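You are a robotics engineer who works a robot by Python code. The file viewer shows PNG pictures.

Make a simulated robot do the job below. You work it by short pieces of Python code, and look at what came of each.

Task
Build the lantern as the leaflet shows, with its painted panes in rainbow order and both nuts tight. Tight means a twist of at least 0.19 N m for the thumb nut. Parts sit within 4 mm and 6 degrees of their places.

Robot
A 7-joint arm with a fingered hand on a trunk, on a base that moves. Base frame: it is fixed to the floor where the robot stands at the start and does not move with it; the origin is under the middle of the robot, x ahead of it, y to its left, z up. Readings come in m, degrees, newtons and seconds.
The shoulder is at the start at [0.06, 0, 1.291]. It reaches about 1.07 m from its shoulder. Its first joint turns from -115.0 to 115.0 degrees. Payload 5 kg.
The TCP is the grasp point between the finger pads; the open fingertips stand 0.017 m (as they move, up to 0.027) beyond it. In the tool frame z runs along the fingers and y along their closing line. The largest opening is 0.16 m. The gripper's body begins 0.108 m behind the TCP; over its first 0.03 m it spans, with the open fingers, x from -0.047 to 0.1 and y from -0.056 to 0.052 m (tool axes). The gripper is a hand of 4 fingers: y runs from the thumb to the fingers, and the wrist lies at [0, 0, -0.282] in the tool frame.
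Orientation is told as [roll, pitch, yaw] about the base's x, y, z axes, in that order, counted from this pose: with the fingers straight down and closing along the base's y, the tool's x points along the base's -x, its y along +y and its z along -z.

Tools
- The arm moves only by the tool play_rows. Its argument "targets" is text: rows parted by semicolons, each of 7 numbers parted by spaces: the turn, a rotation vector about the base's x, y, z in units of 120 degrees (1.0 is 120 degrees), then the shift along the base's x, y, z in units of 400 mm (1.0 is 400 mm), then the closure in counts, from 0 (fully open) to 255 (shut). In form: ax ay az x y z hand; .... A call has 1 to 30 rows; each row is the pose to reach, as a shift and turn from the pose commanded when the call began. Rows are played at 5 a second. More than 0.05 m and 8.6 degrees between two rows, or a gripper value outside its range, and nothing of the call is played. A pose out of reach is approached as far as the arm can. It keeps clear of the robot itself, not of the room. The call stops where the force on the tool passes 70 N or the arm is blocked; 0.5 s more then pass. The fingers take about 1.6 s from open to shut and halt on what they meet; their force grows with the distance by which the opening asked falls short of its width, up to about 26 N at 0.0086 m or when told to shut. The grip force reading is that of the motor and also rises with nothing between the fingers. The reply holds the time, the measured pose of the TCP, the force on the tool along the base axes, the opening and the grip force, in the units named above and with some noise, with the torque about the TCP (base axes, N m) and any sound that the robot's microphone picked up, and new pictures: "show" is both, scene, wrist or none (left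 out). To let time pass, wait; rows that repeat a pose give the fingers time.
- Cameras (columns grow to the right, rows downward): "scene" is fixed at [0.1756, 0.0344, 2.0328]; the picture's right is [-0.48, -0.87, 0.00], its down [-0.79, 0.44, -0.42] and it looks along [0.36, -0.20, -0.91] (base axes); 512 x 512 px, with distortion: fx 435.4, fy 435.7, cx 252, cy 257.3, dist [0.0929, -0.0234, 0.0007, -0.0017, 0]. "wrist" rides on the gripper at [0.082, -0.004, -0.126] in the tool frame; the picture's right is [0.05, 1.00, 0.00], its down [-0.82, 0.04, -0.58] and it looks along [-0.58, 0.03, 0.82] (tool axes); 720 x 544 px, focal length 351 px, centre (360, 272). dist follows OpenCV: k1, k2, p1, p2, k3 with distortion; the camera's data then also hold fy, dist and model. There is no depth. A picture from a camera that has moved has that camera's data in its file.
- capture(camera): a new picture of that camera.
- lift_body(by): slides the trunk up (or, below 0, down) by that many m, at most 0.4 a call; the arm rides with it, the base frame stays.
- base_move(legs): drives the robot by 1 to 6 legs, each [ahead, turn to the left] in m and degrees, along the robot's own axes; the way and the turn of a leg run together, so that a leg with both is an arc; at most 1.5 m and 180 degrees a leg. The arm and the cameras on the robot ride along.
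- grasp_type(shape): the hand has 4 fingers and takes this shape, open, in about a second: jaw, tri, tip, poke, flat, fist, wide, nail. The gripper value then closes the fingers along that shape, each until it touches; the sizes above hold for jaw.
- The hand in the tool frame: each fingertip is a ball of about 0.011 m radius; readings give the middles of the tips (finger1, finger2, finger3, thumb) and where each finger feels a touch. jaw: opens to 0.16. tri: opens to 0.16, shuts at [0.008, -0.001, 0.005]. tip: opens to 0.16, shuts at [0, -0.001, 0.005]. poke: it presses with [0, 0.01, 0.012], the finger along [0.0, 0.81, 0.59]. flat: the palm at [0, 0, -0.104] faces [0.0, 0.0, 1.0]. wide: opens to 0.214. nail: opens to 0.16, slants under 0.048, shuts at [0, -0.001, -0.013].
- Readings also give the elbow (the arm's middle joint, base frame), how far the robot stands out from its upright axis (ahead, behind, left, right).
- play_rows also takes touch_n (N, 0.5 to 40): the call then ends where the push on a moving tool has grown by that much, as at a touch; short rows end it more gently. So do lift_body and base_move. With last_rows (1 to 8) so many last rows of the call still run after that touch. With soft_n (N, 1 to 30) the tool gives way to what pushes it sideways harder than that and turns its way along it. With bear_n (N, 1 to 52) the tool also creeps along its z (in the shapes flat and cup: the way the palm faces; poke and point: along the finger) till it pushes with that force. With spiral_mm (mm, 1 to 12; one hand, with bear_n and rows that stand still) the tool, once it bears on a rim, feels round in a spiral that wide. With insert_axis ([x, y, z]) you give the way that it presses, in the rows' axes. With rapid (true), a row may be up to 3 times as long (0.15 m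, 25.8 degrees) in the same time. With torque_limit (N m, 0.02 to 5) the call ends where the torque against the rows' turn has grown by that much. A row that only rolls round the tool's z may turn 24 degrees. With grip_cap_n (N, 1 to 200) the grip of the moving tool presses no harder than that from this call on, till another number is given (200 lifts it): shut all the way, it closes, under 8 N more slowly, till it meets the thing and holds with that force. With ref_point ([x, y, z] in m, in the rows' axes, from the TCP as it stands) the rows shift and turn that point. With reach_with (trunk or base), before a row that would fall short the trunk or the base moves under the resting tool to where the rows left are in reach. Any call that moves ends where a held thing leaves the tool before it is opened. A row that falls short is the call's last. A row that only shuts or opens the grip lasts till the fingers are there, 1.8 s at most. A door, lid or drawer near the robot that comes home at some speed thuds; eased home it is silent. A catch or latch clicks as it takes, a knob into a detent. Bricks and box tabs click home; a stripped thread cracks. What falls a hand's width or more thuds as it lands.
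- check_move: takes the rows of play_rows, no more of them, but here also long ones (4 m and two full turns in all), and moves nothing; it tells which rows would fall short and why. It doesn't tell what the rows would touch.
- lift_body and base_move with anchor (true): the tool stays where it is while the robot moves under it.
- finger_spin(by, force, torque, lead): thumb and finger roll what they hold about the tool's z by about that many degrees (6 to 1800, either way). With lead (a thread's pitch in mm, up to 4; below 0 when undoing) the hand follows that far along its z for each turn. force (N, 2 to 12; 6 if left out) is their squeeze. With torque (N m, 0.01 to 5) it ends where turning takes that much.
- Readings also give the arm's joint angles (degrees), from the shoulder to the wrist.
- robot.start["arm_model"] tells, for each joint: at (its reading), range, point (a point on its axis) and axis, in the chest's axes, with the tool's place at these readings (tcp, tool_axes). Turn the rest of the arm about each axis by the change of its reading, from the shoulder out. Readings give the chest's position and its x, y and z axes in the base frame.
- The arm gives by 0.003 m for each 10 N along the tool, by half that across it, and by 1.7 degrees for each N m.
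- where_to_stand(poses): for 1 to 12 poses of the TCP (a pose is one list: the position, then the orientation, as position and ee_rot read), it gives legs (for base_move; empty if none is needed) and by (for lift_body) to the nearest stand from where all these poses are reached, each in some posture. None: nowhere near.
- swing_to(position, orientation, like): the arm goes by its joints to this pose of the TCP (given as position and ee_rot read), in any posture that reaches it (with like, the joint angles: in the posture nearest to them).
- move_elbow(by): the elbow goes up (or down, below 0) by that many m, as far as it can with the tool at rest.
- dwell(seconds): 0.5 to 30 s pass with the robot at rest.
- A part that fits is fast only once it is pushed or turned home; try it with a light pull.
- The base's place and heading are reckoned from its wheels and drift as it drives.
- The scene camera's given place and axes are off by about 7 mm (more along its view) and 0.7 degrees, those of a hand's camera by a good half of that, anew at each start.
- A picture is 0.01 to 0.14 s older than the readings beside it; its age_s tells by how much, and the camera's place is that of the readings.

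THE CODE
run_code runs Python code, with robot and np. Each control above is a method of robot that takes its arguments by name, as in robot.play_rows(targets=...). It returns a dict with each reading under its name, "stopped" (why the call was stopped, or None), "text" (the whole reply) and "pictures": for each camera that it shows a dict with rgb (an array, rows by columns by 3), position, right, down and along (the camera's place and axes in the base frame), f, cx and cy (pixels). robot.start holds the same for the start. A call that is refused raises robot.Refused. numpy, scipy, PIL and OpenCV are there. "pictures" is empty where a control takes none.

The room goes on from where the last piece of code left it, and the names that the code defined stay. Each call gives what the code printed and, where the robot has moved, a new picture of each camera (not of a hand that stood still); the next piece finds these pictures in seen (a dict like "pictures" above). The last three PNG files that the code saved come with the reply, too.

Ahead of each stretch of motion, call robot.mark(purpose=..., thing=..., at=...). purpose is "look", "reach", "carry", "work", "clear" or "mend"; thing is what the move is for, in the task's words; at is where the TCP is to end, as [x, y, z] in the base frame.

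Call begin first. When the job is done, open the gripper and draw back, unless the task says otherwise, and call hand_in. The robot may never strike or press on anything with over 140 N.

Request:
begin()

```text
The code runs in /workdir/runs/start0.
time: 0.0
position: [-0.0025, -0.4678, 1.2051]
ee_rot: [0.0, 0.0, 0.1]
force: [-0.5, 0.8, -0.2]
torque: [-0.02, 0.01, 0.01]
grip_width: 0.16
finger_force: 0.0
shape: jaw
fingertips: [[0.0309, 0.0904, 0.0076], [-0.0002, 0.0898, 0.0069], [-0.0301, 0.09, 0.0072], [0.0007, -0.0915, 0.0039]]
joint angles: [54.8, 16.8, -49.4, 110.3, -4.5, 69.9, 140.1]
elbow: [0.113, -0.1298, 1.6533]
trunk travel left (down, up): [-0.9, 0.09]
robot x, y, heading: [0.0013, -0.0003, -0.1]
stands out: [0.302, 0.302, 0.345, 0.576]
chest position: [0.001, 0.0001, 1.2913]
chest axes: [[1.0, 0.0, 0.0], [0.0, 1.0, 0.0001], [0.0, -0.0001, 1.0]]
at 0 s; pictures: scene, wrist
```

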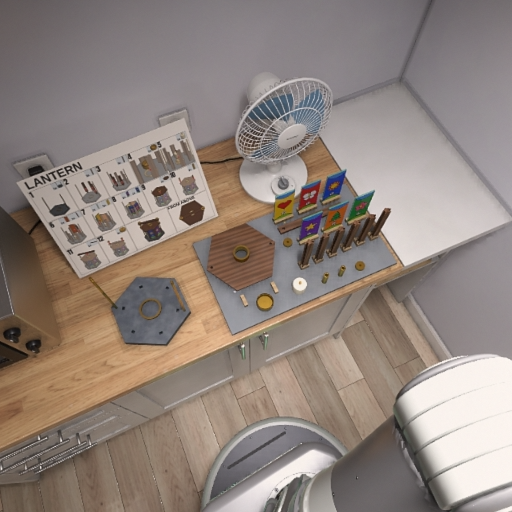

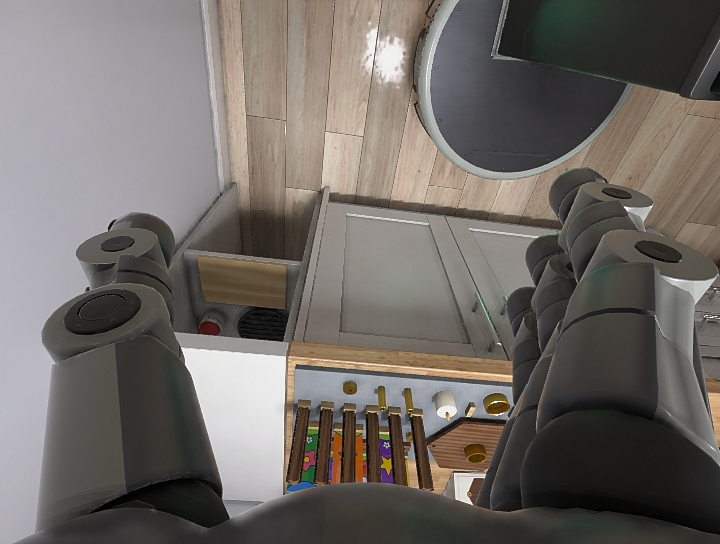

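```python
import numpy as np, cv2, os
from PIL import Image
print(os.getcwd())
print(robot.start.keys())
for k,v in robot.start.items():
    if k not in('pictures','text'): print(k,v)
for c,p in robot.start['pictures'].items():
    print(c,{k:v for k,v in p.items() if k!='rgb'})
def zoom(img,box,s,name):
    x0,y0,x1,y1=box
    im=Image.fromarray(img).crop(box).resize((int((x1-x0)*s),int((y1-y0)*s)),Image.LANCZOS)
    im.save(name)
S=robot.start['pictures']['scene']
zoom(S['rgb'],(10,105,230,290),5,'leaf.png')
zoom(S['rgb'],(185,155,410,345),5,'parts.png')
zoom(S['rgb'],(70,250,220,360),6,'base.png')
```

```text
/workdir/runs/start0
dict_keys(['stopped', 'text', 'time', 'position', 'ee_rot', 'force', 'torque', 'grip_width', 'finger_force', 'shape', 'fingertips', 'joint angles', 'elbow', 'trunk travel left (down, up)', 'robot x, y, heading', 'stands out', 'chest position', 'chest axes', 'pictures', 'arm_model'])
stopped None
time 0.0
position [-0.0025, -0.4678, 1.2051]
ee_rot [0.0, 0.0, 0.1]
force [-0.5, 0.8, -0.2]
torque [-0.02, 0.01, 0.01]
grip_width 0.16
finger_force 0.0
shape jaw
fingertips [[0.0309, 0.0904, 0.0076], [-0.0002, 0.0898, 0.0069], [-0.0301, 0.09, 0.0072], [0.0007, -0.0915, 0.0039]]
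joint angles [54.8, 16.8, -49.4, 110.3, -4.5, 69.9, 140.1]
elbow [0.113, -0.1298, 1.6533]
trunk travel left (down, up) [-0.9, 0.09]
robot x, y, heading [0.0013, -0.0003, -0.1]
stands out [0.302, 0.302, 0.345, 0.576]
chest position [0.001, 0.0001, 1.2913]
chest axes [[1.0, 0.0, 0.0], [0.0, 1.0, 0.0001], [0.0, -0.0001, 1.0]]
arm_model {'at': [54.85, 16.8, -49.43, 110.28, -4.49, 69.86, 140.07], 'range': [[-112.0, 112.0], [-18.0, 155.0], [-147.0, 147.0], [2.0, 147.0], [-164.0, 164.0], [-164.0, 164.0], [-172.0, 172.0]], 'point': [[0.06, 0.0001, -0.0999], [0.06, 0.0001, 0.0001], [0.0793, -0.0273, 0.1112], [0.114, -0.1287, 0.363], [0.0783, -0.2518, 0.332], [-0.003, -0.4672, 0.1962], [-0.003, -0.4673, 0.1262]], 'axis': [[0.0, -0.0001, -1.0], [0.8176, 0.5758, 0.0], [0.1664, -0.2362, 0.9573], [0.9504, -0.2202, -0.2195], [-0.3041, -0.8059, -0.5081], [0.664, -0.5559, -0.5001], [-0.0001, -0.0003, -1.0]], 'slides': [False, False, False, False, False, False, False], 'tcp': [-0.003, -0.4673, -0.0855], 'tool_axes': [[-1.0, -0.0001, 0.0001], [-0.0001, 1.0, -0.0003], [-0.0001, -0.0003, -1.0]]}
scene {'position': array([0.1756, 0.0344, 2.0328]), 'right': array([-0.4847, -0.8747,  0.    ]), 'down': array([-0.7949,  0.4405, -0.4172]), 'along': array([ 0.3649, -0.2022, -0.9088]), 'f': 435.4, 'cx': 252.0, 'cy': 257.3, 'fy': 435.7, 'dist': array([ 0.0929, -0.0234,  0.0007, -0.0017,  0.    ]), 'model': 'radial', 'age_s': 0.043}
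wrist {'position': array([-0.085 , -0.4718,  1.3324]), 'right': array([-0.0517,  0.9987, -0.0025]), 'down': array([0.8162, 0.0438, 0.576 ]), 'along': array([ 0.5754,  0.0278, -0.8174]), 'f': 351.0, 'cx': 360.0, 'cy': 272.0, 'age_s': 0.054}
at 0 s; pictures: leaf.png, parts.png, base.png
```

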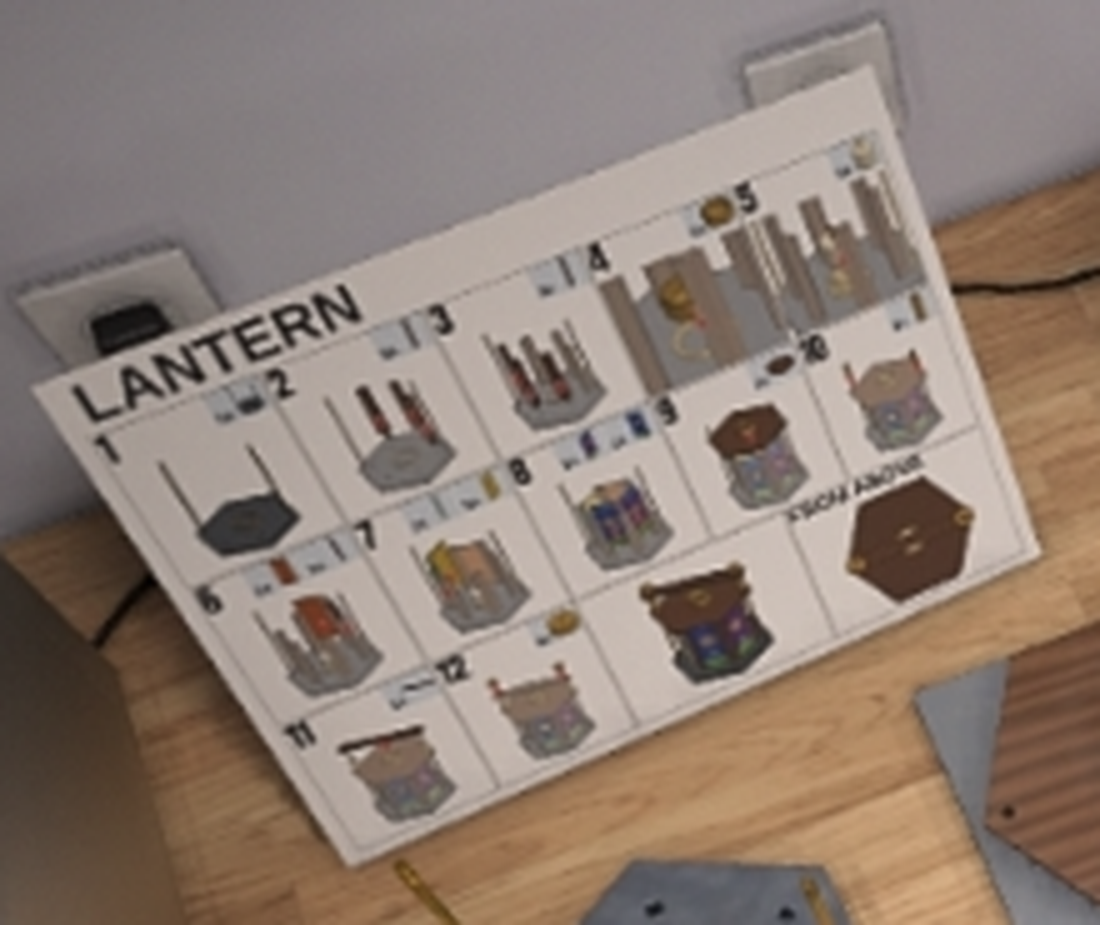

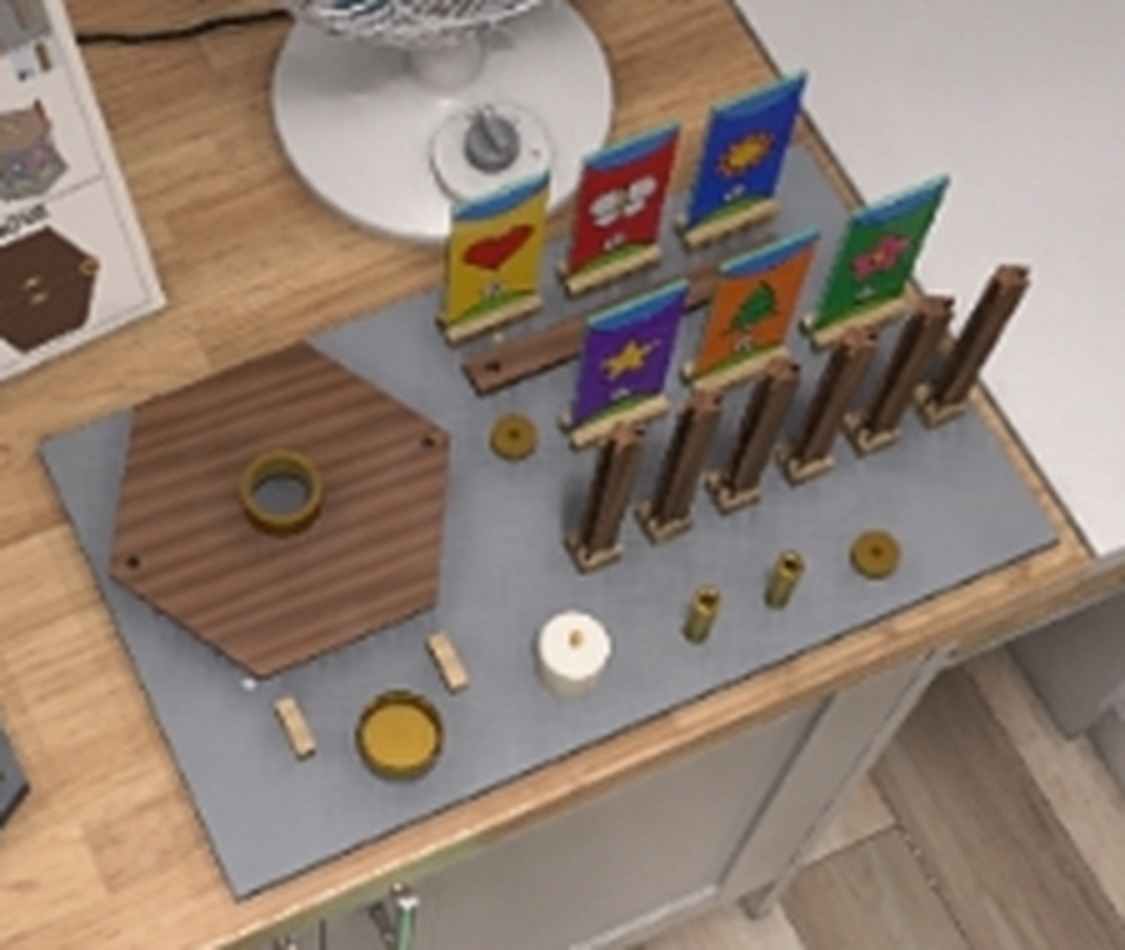

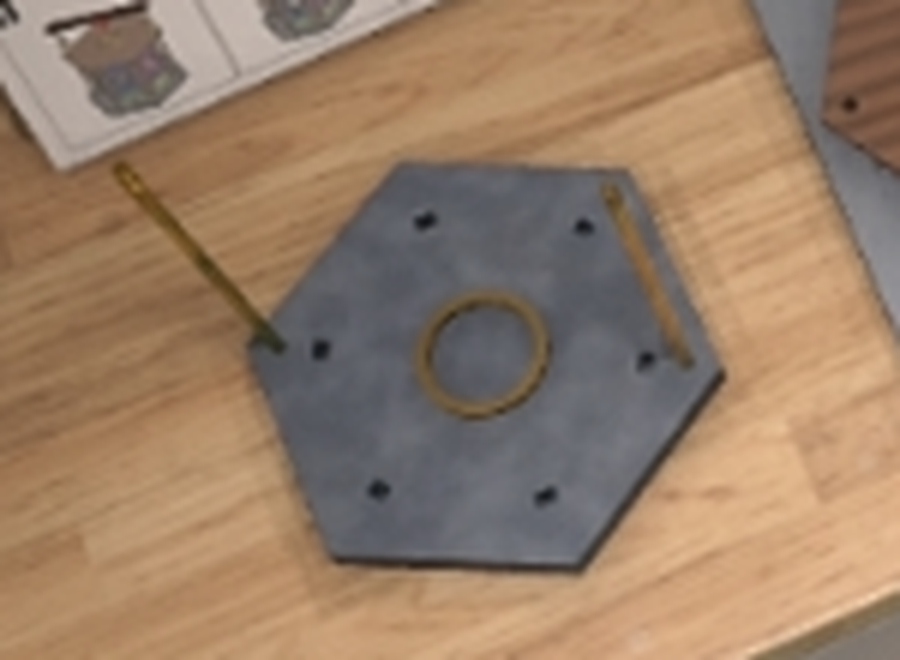

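```python
from scipy.spatial.transform import Rotation as Rot
def cap(c,n=1):
    ims=[]
    for i in range(n):
        r=robot.capture(camera=c); p=r['pictures'][c]; ims.append(p['rgb'].astype(np.float32))
    p=dict(p); p['rgb']=np.clip(np.mean(ims,0)+.5,0,255).astype(np.uint8); p['reading']={k:v for k,v in r.items() if k not in('pictures','text')}
    return p
def Kof(p): return np.array([[p['f'],0,p['cx']],[0,p.get('fy',p['f']),p['cy']],[0,0,1.]])
def Rof(p): return np.array([p['right'],p['down'],p['along']]).T
def ray(p,uv):
    d=np.array(p.get('dist',np.zeros(5)),float)
    n=cv2.undistortPoints(np.array([[uv]],float),Kof(p),d)[0,0]
    v=Rof(p)@np.array([n[0],n[1],1.]); return np.array(p['position']),v/np.linalg.norm(v)
def onz(p,uv,z):
    o,v=ray(p,uv); return o+v*(z-o[2])/v[2]
def proj(p,X):
    X=np.atleast_2d(np.array(X,float)); Xc=(X-p['position'])@Rof(p)
    d=np.array(p.get('dist',np.zeros(5)),float)
    uv,_=cv2.projectPoints(Xc,np.zeros(3),np.zeros(3),Kof(p),d); return uv[:,0,:]
def tri(*obs):
    A=np.zeros((3,3));b=np.zeros(3);rs=[]
    for p,uv in obs:
        o,v=ray(p,uv);M=np.eye(3)-np.outer(v,v);A+=M;b+=M@o;rs.append((o,M))
    X=np.linalg.solve(A,b); return X,[float(np.linalg.norm(M@(X-o))) for o,M in rs]
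from PIL import ImageDraw
def zoomg(p,box,s,name,pts=None,step=10,gamma=1.0):
    img=p['rgb'] if isinstance(p,dict) else p
    if gamma!=1: img=(255*(img/255.)**gamma).astype(np.uint8)
    x0,y0,x1,y1=box
    im=Image.fromarray(img).crop(box).resize((int((x1-x0)*s),int((y1-y0)*s)),Image.BICUBIC)
    d=ImageDraw.Draw(im)
    if step:
        for x in range((x0//step+1)*step,x1,step):
            X=(x-x0+.5)*s; d.line([(X,0),(X,8)],fill=(255,255,0)); d.text((X+2,8),str(x),fill=(255,255,0))
        for y in range((y0//step+1)*step,y1,step):
            Y=(y-y0+.5)*s; d.line([(0,Y),(8,Y)],fill=(255,255,0)); d.text((10,Y-5),str(y),fill=(255,255,0))
    if pts is not None:
        for u,v in pts:
            X=(u-x0+.5)*s;Y=(v-y0+.5)*s
            d.line([(X-5,Y),(X+5,Y)],fill=(0,255,0)); d.line([(X,Y-5),(X,Y+5)],fill=(0,255,0))
    im.save(name)
S0=cap('scene',12); W0=cap('wrist',6)
print(S0['reading']['time'])
zoomg(S0,(10,105,230,290),6,'leaf.png',step=0)
zoomg(S0,(185,155,410,345),6,'parts.png')
zoomg(W0,(270,340,520,510),5,'w.png')
```

```text
Traceback (most recent call last):
  File "code2", line 44, in <module>
    print(S0['reading']['time'])
          ~~~~~~~~~~~~~^^^^^^^^
KeyError: 'time'
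at 0 s; pictures: none, as the robot has not moved
```

```python
print(S0['reading'])
zoomg(S0,(10,105,230,290),6,'leaf.png',step=0)
zoomg(S0,(185,155,410,345),6,'parts.png')
zoomg(W0,(270,340,520,510),5,'w.png')
```

```text
{'stopped': None, 'taken': ''}
at 0 s; pictures: leaf.png, parts.png, w.png
```

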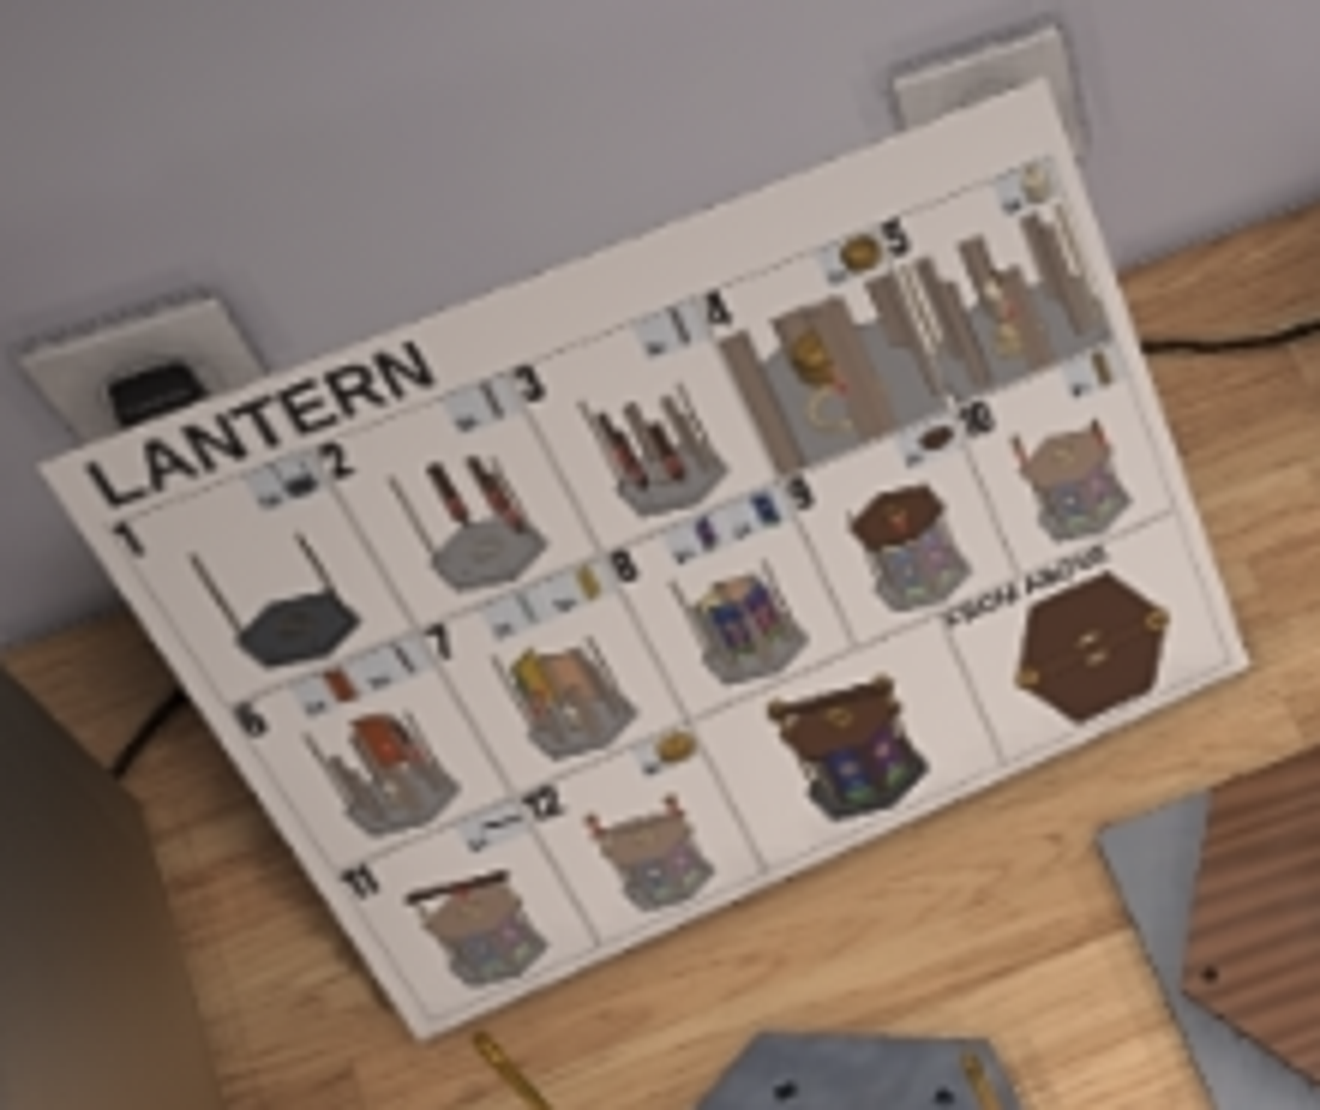

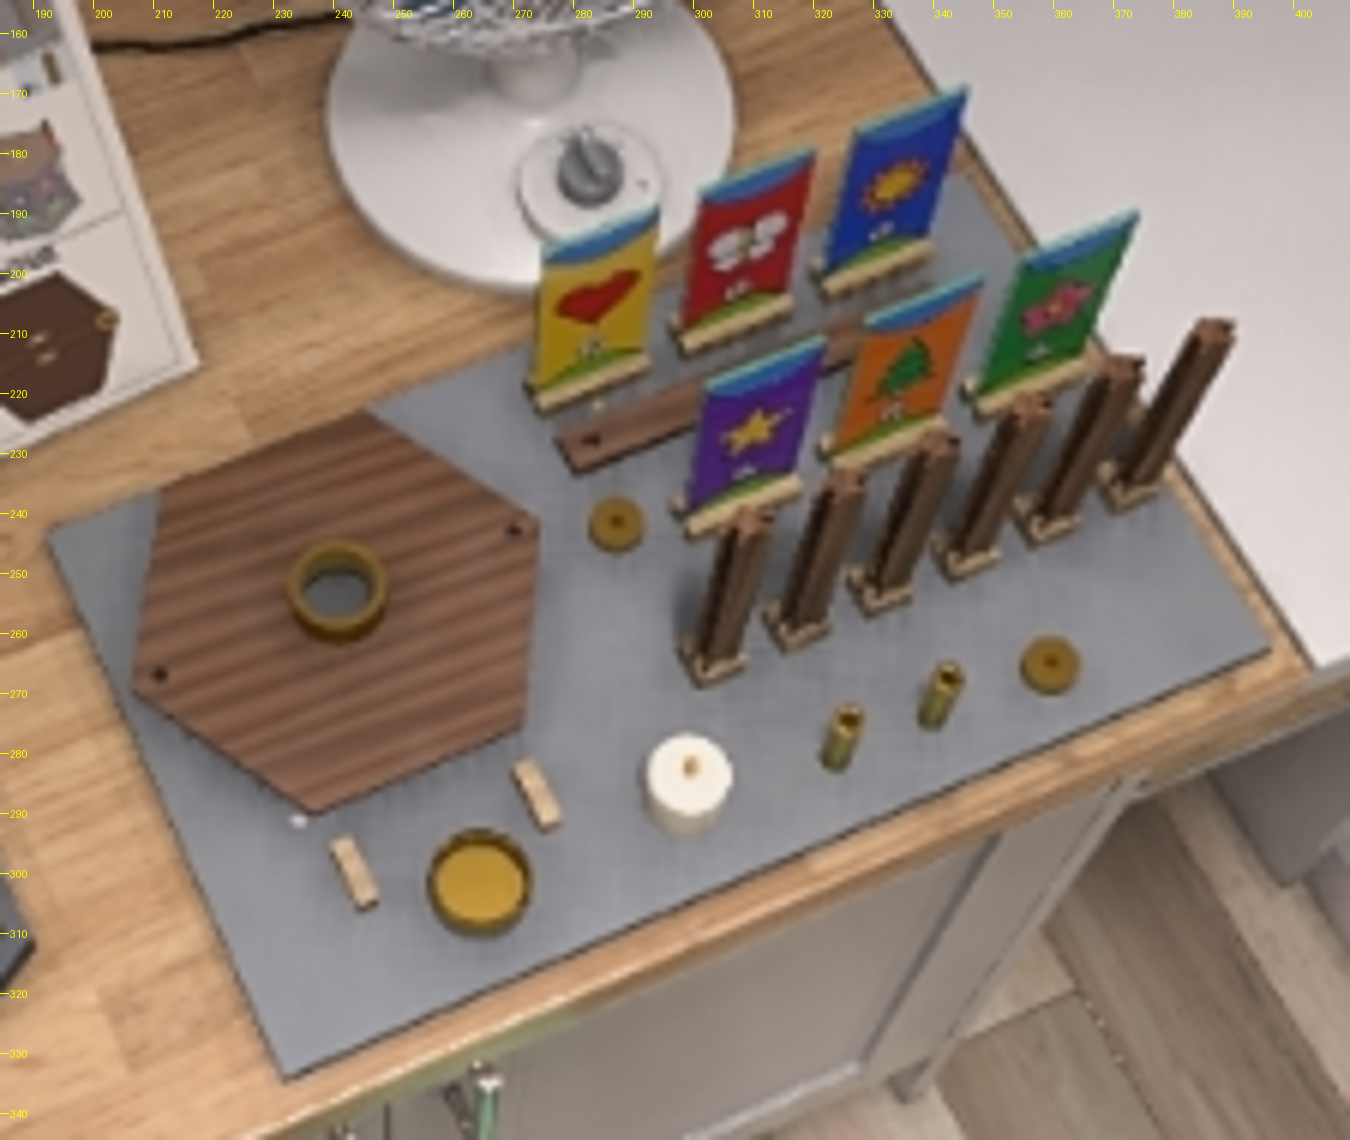

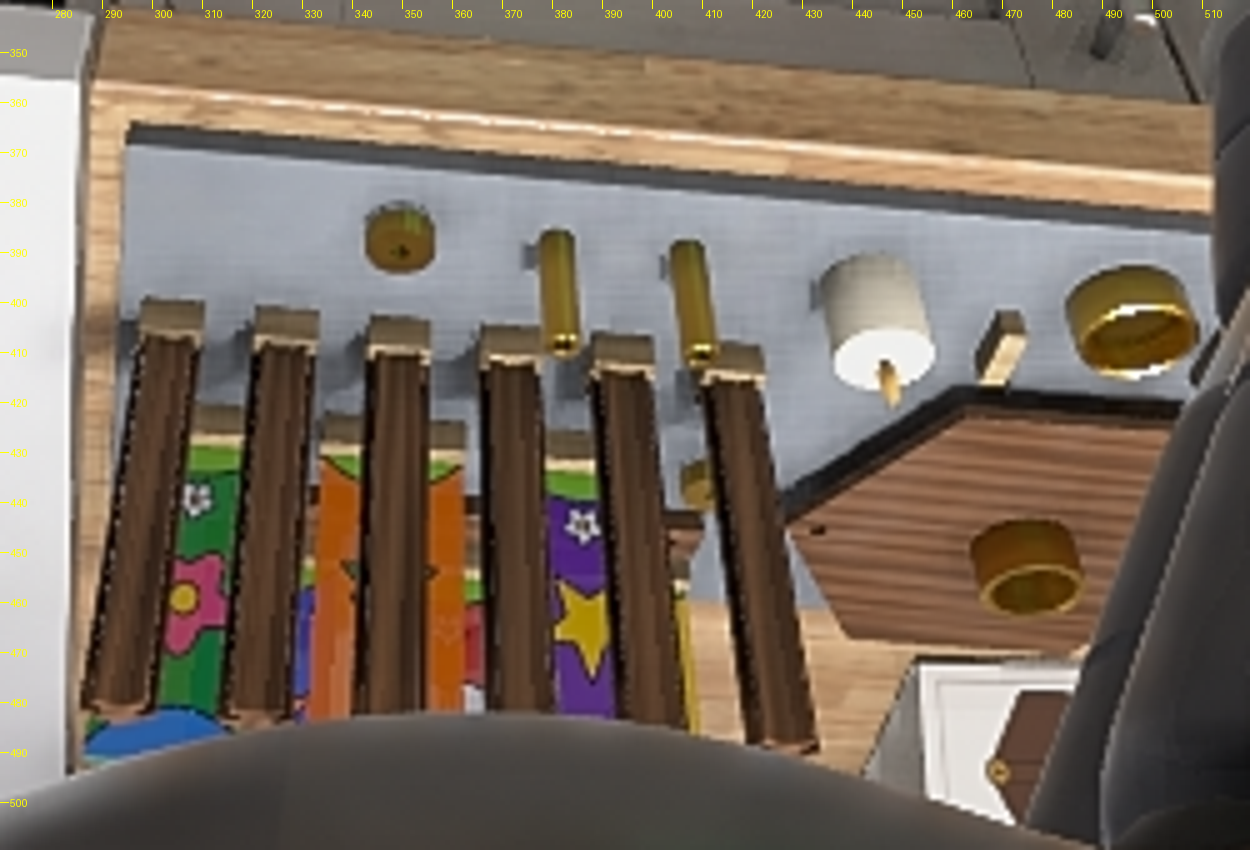

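```python
np.set_printoptions(precision=4,suppress=True,linewidth=150)
def zs(x,y,box=(185,155),s=6): return (box[0]+x/s-.5, box[1]+y/s-.5)
def zw(x,y): return (270+x/5-.5,340+y/5-.5)
for n,a,b in [('matcorner',(1272,650),(128,143)),('nut1',(1051,661),(402,251)),('sp1',(949,675),(564,347)),('sp2',(849,717),(702,353)),('candle top',(690,775),(884,355)),('lidhole',(514,530),(818,530)),('chim',(338,585),(1031,585)),('post6top',(1214,330),(118,715)),('post1top',(752,517),(782,750)),('cup',(480,880),(1137,342))]:
    print(n,*tri((S0,zs(*a)),(W0,zw(*b))))
```

```text
matcorner [ 0.4143 -0.5583  0.9226] [0.0037442378906652604, 0.0037442378906653636]
nut1 [ 0.4556 -0.4607  0.9337] [0.0028102696142274625, 0.0028102696142278017]
sp1 [ 0.4636 -0.4029  0.9654] [0.002462800423942848, 0.0024628004239429274]
sp2 [ 0.4686 -0.3536  0.963 ] [0.0019986081657621516, 0.0019986081657623715]
candle top [ 0.4833 -0.2822  0.9508] [0.0030782748291829057, 0.0030782748291829]
lidhole [ 0.6321 -0.2786  0.9357] [0.0026927354825626217, 0.0026927354825626026]
chim [ 0.6405 -0.1896  0.9518] [0.0030067502004245557, 0.003006750200424483]
post6top [ 0.5138 -0.5466  1.0689] [0.0014055014209762527, 0.0014055014209764416]
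post1top [ 0.5351 -0.3302  1.0648] [0.0013971209780026088, 0.001397120978002677]
cup [ 0.4912 -0.1802  0.9356] [0.004215589942740855, 0.004215589942740777]
at 0 s; pictures: none, as the robot has not moved
```

```python
def ortho(p,xr,yr,z,res,name,step=0.05,pts=None,gamma=1.):
    # picture: up = +x, left = +y
    xs=np.arange(xr[1],xr[0],-res); ys=np.arange(yr[1],yr[0],-res)
    Y,X=np.meshgrid(ys,xs)
    P=np.stack([X.ravel(),Y.ravel(),np.full(X.size,z)],1)
    Xc=(P-p['position'])@Rof(p); x=Xc[:,0]/Xc[:,2]; y=Xc[:,1]/Xc[:,2]
    k1,k2,p1,p2,k3=np.array(p.get('dist',np.zeros(5)),float); r2=x*x+y*y; rad=1+k1*r2+k2*r2**2+k3*r2**3
    xd=x*rad+2*p1*x*y+p2*(r2+2*x*x); yd=y*rad+p1*(r2+2*y*y)+2*p2*x*y
    u=(p['f']*xd+p['cx']).reshape(X.shape).astype(np.float32); v=(p.get('fy',p['f'])*yd+p['cy']).reshape(X.shape).astype(np.float32)
    img=cv2.remap(p['rgb'],u,v,cv2.INTER_CUBIC)
    if gamma!=1: img=(255*(img/255.)**gamma).astype(np.uint8)
    im=Image.fromarray(img); d=ImageDraw.Draw(im)
    if step:
        for xx in np.arange(np.ceil(xr[0]/step)*step,xr[1],step):
            r=(xr[1]-xx)/res; d.line([(0,r),(10,r)],fill=(255,255,0)); d.text((12,r-5),'%.3f'%xx,fill=(255,255,0))
        for yy in np.arange(np.ceil(yr[0]/step)*step,yr[1],step):
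            c=(yr[1]-yy)/res; d.line([(c,0),(c,10)],fill=(255,255,0)); d.text((c+2,12),'%.3f'%yy,fill=(255,255,0))
    if pts is not None:
        for q in pts:
            r=(xr[1]-q[0])/res;c=(yr[1]-q[1])/res
            d.line([(c-6,r),(c+6,r)],fill=(0,255,0)); d.line([(c,r-6),(c,r+6)],fill=(0,255,0))
    if name: im.save(name)
    return img
ortho(S0,(0.35,1.1),(-0.7,0.45),0.92,0.0008,'o.png')
for a in [(420,1040),(1250,665)]: print(onz(S0,zs(*a,box=(10,105)),0.915))
for a in [(38,465),(1045,75)]: 
    for z in (1.1,1.15,1.2): print(onz(S0,zs(*a,box=(10,105)),z))
```

```text
[0.7984 0.2263 0.915 ]
[ 0.7924 -0.1921  0.915 ]
[1.0146 0.24   1.1   ]
[0.9697 0.229  1.15  ]
[0.9247 0.2179 1.2   ]
[ 1.0089 -0.2144  1.1   ]
[ 0.9642 -0.201   1.15  ]
[ 0.9196 -0.1877  1.2   ]
at 0 s; pictures: o.png
```

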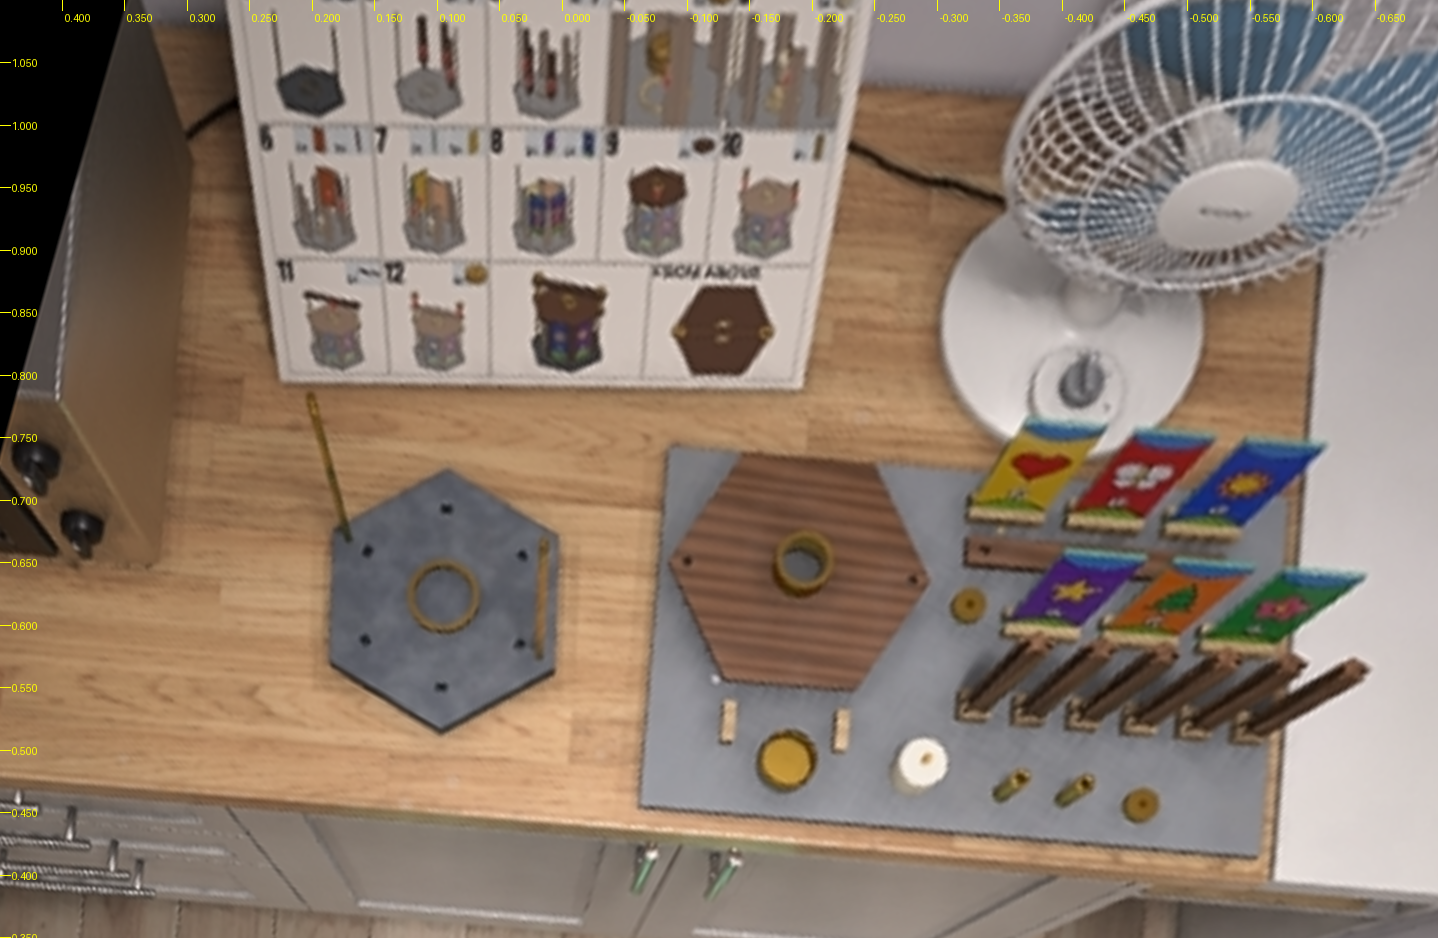

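```python
poses=[[0.68,-0.51,1.03,0,0,90],[0.68,-0.51,1.2,0,0,90],[0.68,-0.51,1.03,0,0,-90],[0.51,-0.55,1.05,0,0,90],[0.69,0.09,1.22,0,0,0],[0.67,0.17,1.15,0,0,0],[0.46,-0.46,0.93,0,0,0],[0.49,-0.18,0.93,0,0,0]]
r=robot.where_to_stand(poses=poses); print(r['text'])
import inspect
print([m for m in dir(robot) if not m.startswith('_')])
zoomg(S0,(0,0,512,512),2.5,'s.png',step=50)
```

```text
legs: [[0.0, -26.6], [0.1677, 0.0], [0.0, 26.6]]
by: 0.0
['Refused', 'start']
at 0 s; pictures: scene, wrist, s.png
```

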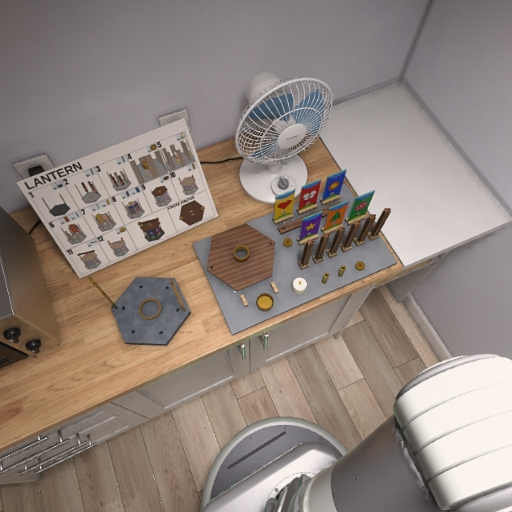

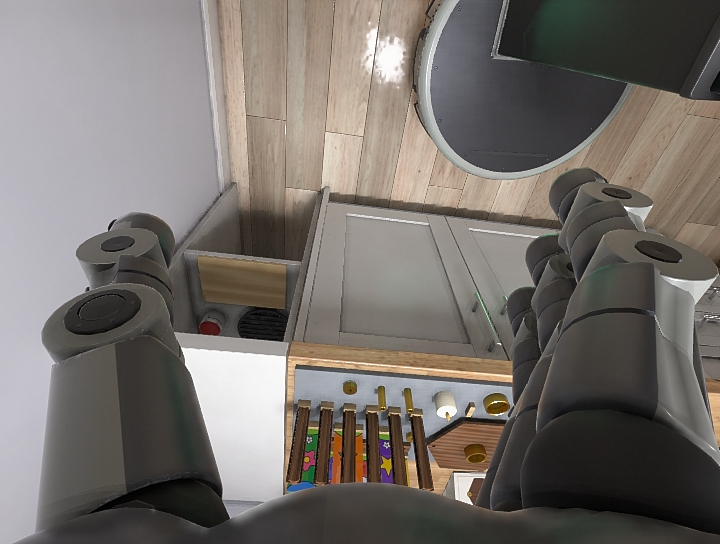

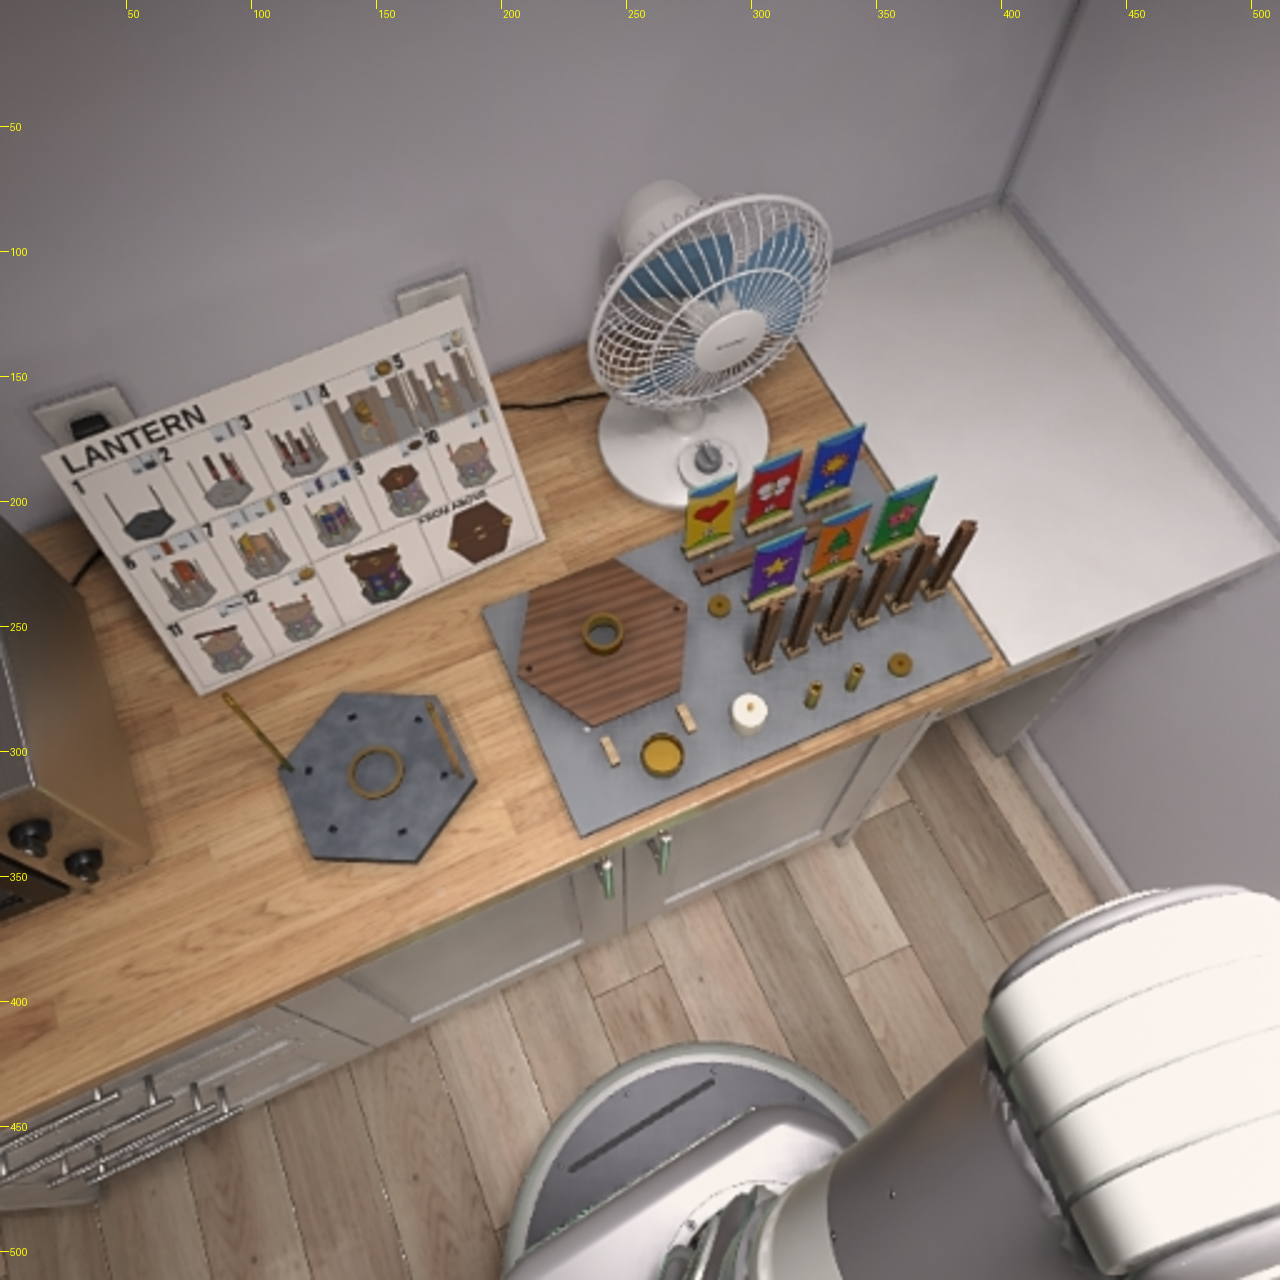

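```python
R0=np.diag([-1.,1,-1])
def RR(yaw,pitch=0,roll=0): return Rot.from_euler('xyz',[roll,pitch,yaw],degrees=True).as_matrix()@R0
def Rread(r): e=r['ee_rot']; return RR(e[2],e[1],e[0])
def brief(r,keys=('time','position','ee_rot','force','torque','grip_width','finger_force','joint angles','stopped')):
    print({k:r.get(k) for k in keys})
robot.mark(purpose='reach',thing='a stand that reaches all lantern parts',at=[0.0,-0.468,1.205])
r=robot.base_move(legs=[[0,-60],[0.14,0],[0,45]],anchor=True)
print(r['text'])
```

```text
time: 18.5
position: [-0.004, -0.4694, 1.2051]
ee_rot: [0.1, -0.1, 0.4]
force: [0.0, -0.2, -0.6]
torque: [0.01, 0.0, 0.0]
grip_width: 0.16
finger_force: 0.0
shape: jaw
fingertips: [[0.0309, 0.0904, 0.0076], [-0.0002, 0.0898, 0.0069], [-0.0301, 0.09, 0.0072], [0.0007, -0.0915, 0.0039]]
joint angles: [42.3, -6.7, -53.5, 128.8, -24.1, 64.8, 146.7]
elbow: [0.0935, -0.1426, 1.6788]
trunk travel left (down, up): [-0.9, 0.09]
robot x, y, heading: [0.074, -0.1223, -13.4]
stands out: [0.302, 0.302, 0.345, 0.462]
chest position: [0.0727, -0.124, 1.2907]
chest axes: [[0.9731, -0.2302, 0.0001], [0.2302, 0.9731, -0.0001], [-0.0001, 0.0001, 1.0]]
at 18 s; pictures: scene, wrist
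```

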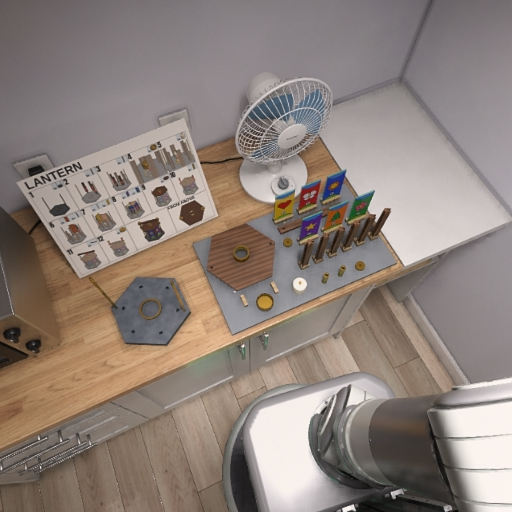

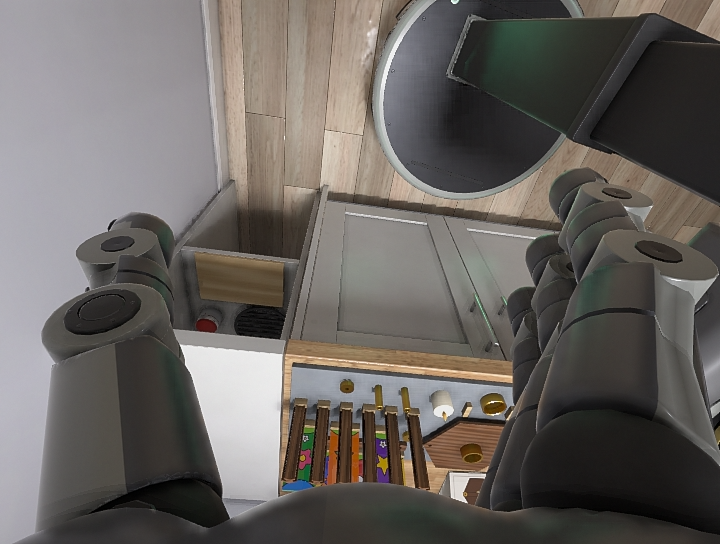

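```python
import pickle
from scipy.spatial.transform import Slerp
class St: pass
st=St(); st.p=np.array(r['position']); st.R=Rread(r); st.g=0; st.last=r
PICS={}
def rowstr(p,R,g,p0=None,Rc=None):
    p0=st.p if p0 is None else p0; Rc=st.R if Rc is None else Rc
    rv=np.degrees(Rot.from_matrix(R@Rc.T).as_rotvec())/120; d=(np.array(p)-p0)/0.4
    return ' '.join('%.6f'%v for v in (*rv,*d))+' %.1f'%g
def play(rows,**kw):
    # rows: list of (p,R,g) absolute
    r=robot.play_rows(targets=';'.join(rowstr(*x) for x in rows),**kw)
    st.last=r
    if r['stopped'] or kw.get('bear_n') or kw.get('soft_n'):
        st.p=np.array(r['position']); st.R=Rread(r); st.g=rows[-1][2]
    else:
        st.p=np.array(rows[-1][0],float); st.R=rows[-1][1]; st.g=rows[-1][2]
    return r
def YPR(R):
    e=Rot.from_matrix(R@R0.T).as_euler('xyz',degrees=True); return np.array([e[2],e[1],e[0]])
st.yaw=0.4
def plan(wps,v=0.042,w=8.0,blend=0.03,acc=0.014,vend=None):
    # wps: list of (pos,(yaw,pitch,roll) or yaw or None,g or None); yaw unwrapped. returns rows
    e0=YPR(st.R); e0[0]=st.yaw+((e0[0]-st.yaw+180)%360-180)
    Q=[np.r_[st.p,e0,st.g]]
    for p,e,g in wps:
        if e is None: e=Q[-1][3:6]
        elif np.isscalar(e): e=[e,0,0]
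        Q.append(np.r_[p,e,Q[-1][6] if g is None else g])
    Q=np.array(Q,float)
    def L(d): return np.maximum.reduce([np.linalg.norm(d[...,:3],axis=-1),np.linalg.norm(d[...,3:6],axis=-1)/w*v,np.abs(d[...,6])/32*v,np.full(d.shape[:-1],1e-9)])
    seg=L(np.diff(Q,axis=0)); pts=[Q[0]]
    for i in range(1,len(Q)-1):
        b=blend[i-1] if not np.isscalar(blend) else blend
        fa=min(b/max(np.linalg.norm(Q[i,:3]-Q[i-1,:3]),1e-6),0.5 if i>1 else 0.9); fb=min(b/max(np.linalg.norm(Q[i+1,:3]-Q[i,:3]),1e-6),0.5 if i<len(Q)-2 else 0.9)
        A=Q[i]+(Q[i-1]-Q[i])*fa; B=Q[i]+(Q[i+1]-Q[i])*fb
        for t in np.linspace(0,1,21): pts.append((1-t)**2*A+2*t*(1-t)*Q[i]+t*t*B)
    pts.append(Q[-1]); pts=np.array(pts)
    s=np.r_[0,np.cumsum(L(np.diff(pts,axis=0)))]; T=s[-1]
    n=1
    while True:
        k=np.arange(n); sp=np.minimum(np.minimum((k+.8)*acc,(n-k-.2)*acc),v)
        if sp.sum()>=T: break
        n+=1
    ss=np.cumsum(sp)*T/sp.sum()
    out=np.array([np.interp(ss,s,pts[:,j]) for j in range(7)]).T
    return [(q[:3],RR(*q[3:6]),float(np.clip(q[6],0,255))) for q in out],out[-1,3]
def check(rows):
    idx=np.unique(np.linspace(0,len(rows)-1,min(len(rows),30)).round().astype(int))
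    return robot.check_move(targets=';'.join(rowstr(*rows[i]) for i in idx))['text']
def go(wps,show=None,**kw):
    pk={k:kw.pop(k) for k in ('v','w','blend','acc') if k in kw}
    rows,yaw=plan(wps,**pk)
    nch=int(np.ceil(len(rows)/30)); size=int(np.ceil(len(rows)/nch))
    for i in range(0,len(rows),size):
        r=play(rows[i:i+size],**kw)
        if r['stopped']: print('STOPPED',r['stopped']); break
    e=YPR(st.R)[0]; st.yaw=yaw+((e-yaw+180)%360-180)
    return r
def snap(name,n=3):
    p=cap('wrist',n); p['tcp']=np.array(st.last['position']); p['Rt']=Rread(st.last); p['cmd']=(st.p.copy(),st.R.copy()); p['tips']=st.last.get('fingertips'); p['width']=st.last.get('grip_width')
    PICS[name]=p; return p
robot.mark(purpose='look',thing='the leaflet',at=[0.70,0.03,1.2])
r=robot.grasp_type(shape='tip'); st.last=r; print(r['text'])
```

```text
time: 19.4
position: [-0.004, -0.4696, 1.2051]
ee_rot: [0.1, -0.1, 0.4]
force: [1.0, -0.3, -0.2]
torque: [0.01, 0.03, -0.04]
grip_width: 0.16
finger_force: 0.1
shape: tip
fingertips: [[0.03, 0.1208, -0.012], [-0.0002, 0.0898, 0.0069], [-0.0302, 0.1202, -0.0122], [0.0001, -0.0926, 0.0031]]
joint angles: [42.3, -6.7, -53.4, 128.8, -24.1, 64.9, 146.7]
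elbow: [0.0935, -0.1426, 1.6788]
trunk travel left (down, up): [-0.9, 0.09]
robot x, y, heading: [0.074, -0.1222, -13.4]
stands out: [0.302, 0.302, 0.345, 0.463]
chest position: [0.0728, -0.1242, 1.2907]
chest axes: [[0.973, -0.2309, 0.0], [0.2309, 0.973, 0.0], [0.0, 0.0, 1.0]]
at 19 s; pictures: scene, wrist
```

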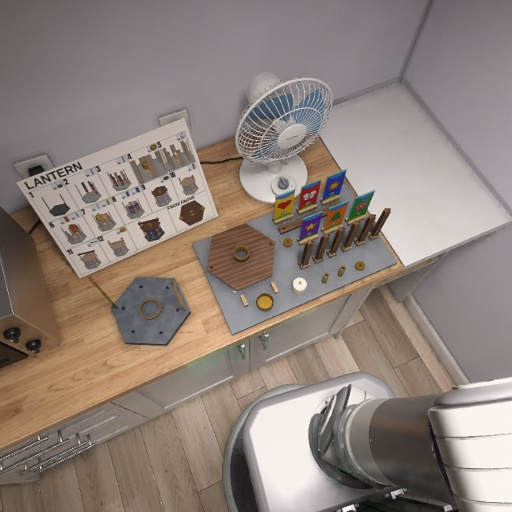

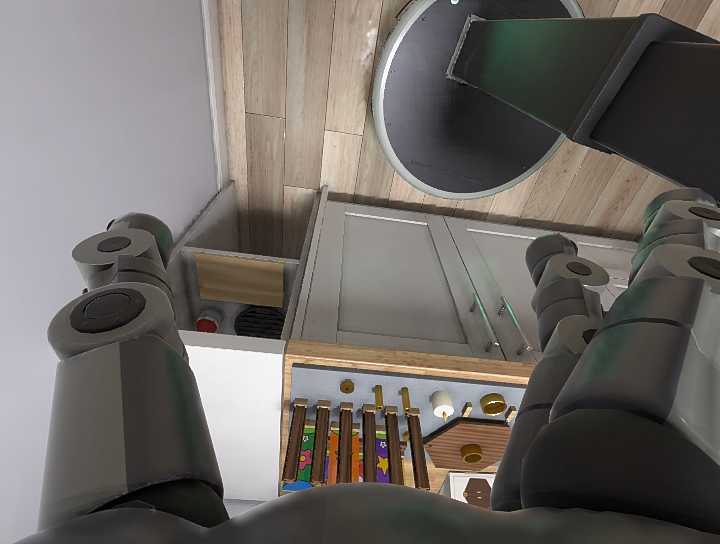

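```python
wps=[([0.25,-0.49,1.23],0,0),([0.48,-0.41,1.21],0,0)]
rows,_=plan(wps,blend=0.12); print(len(rows),check(rows))
r=go(wps,blend=0.12); brief(r)
A=snap('parts0'); Image.fromarray(A['rgb']).resize((1440,1088),Image.BICUBIC).save('a.png')
```

```text
15 would fall short: row 8, 9, 10, 11, 12, 13, 14, 15 (row 8: joint 1, 7 at its end (1 is at the shoulder); short by 0.011 m and 0.0 degrees; another posture of the arm reaches the last pose; with reach_with the robot looks for a place from which the rows are in reach)
fingertips at the last pose, as now bent (base frame): [[0.451, -0.29, 1.222], [0.481, -0.321, 1.203], [0.511, -0.29, 1.222], [0.482, -0.504, 1.206]]
{'time': 22.8, 'position': [0.2526, -0.4766, 1.2228], 'ee_rot': [-0.3, 0.0, 0.4], 'force': [-0.7, 0.1, -0.5], 'torque': [0.01, 0.02, -0.01], 'grip_width': 0.16, 'finger_force': 0.1, 'joint angles': [111.3, -8.4, 50.7, 127.1, -11.1, 68.4, 172.6], 'stopped': None}
at 23 s; pictures: scene, wrist, a.png
```

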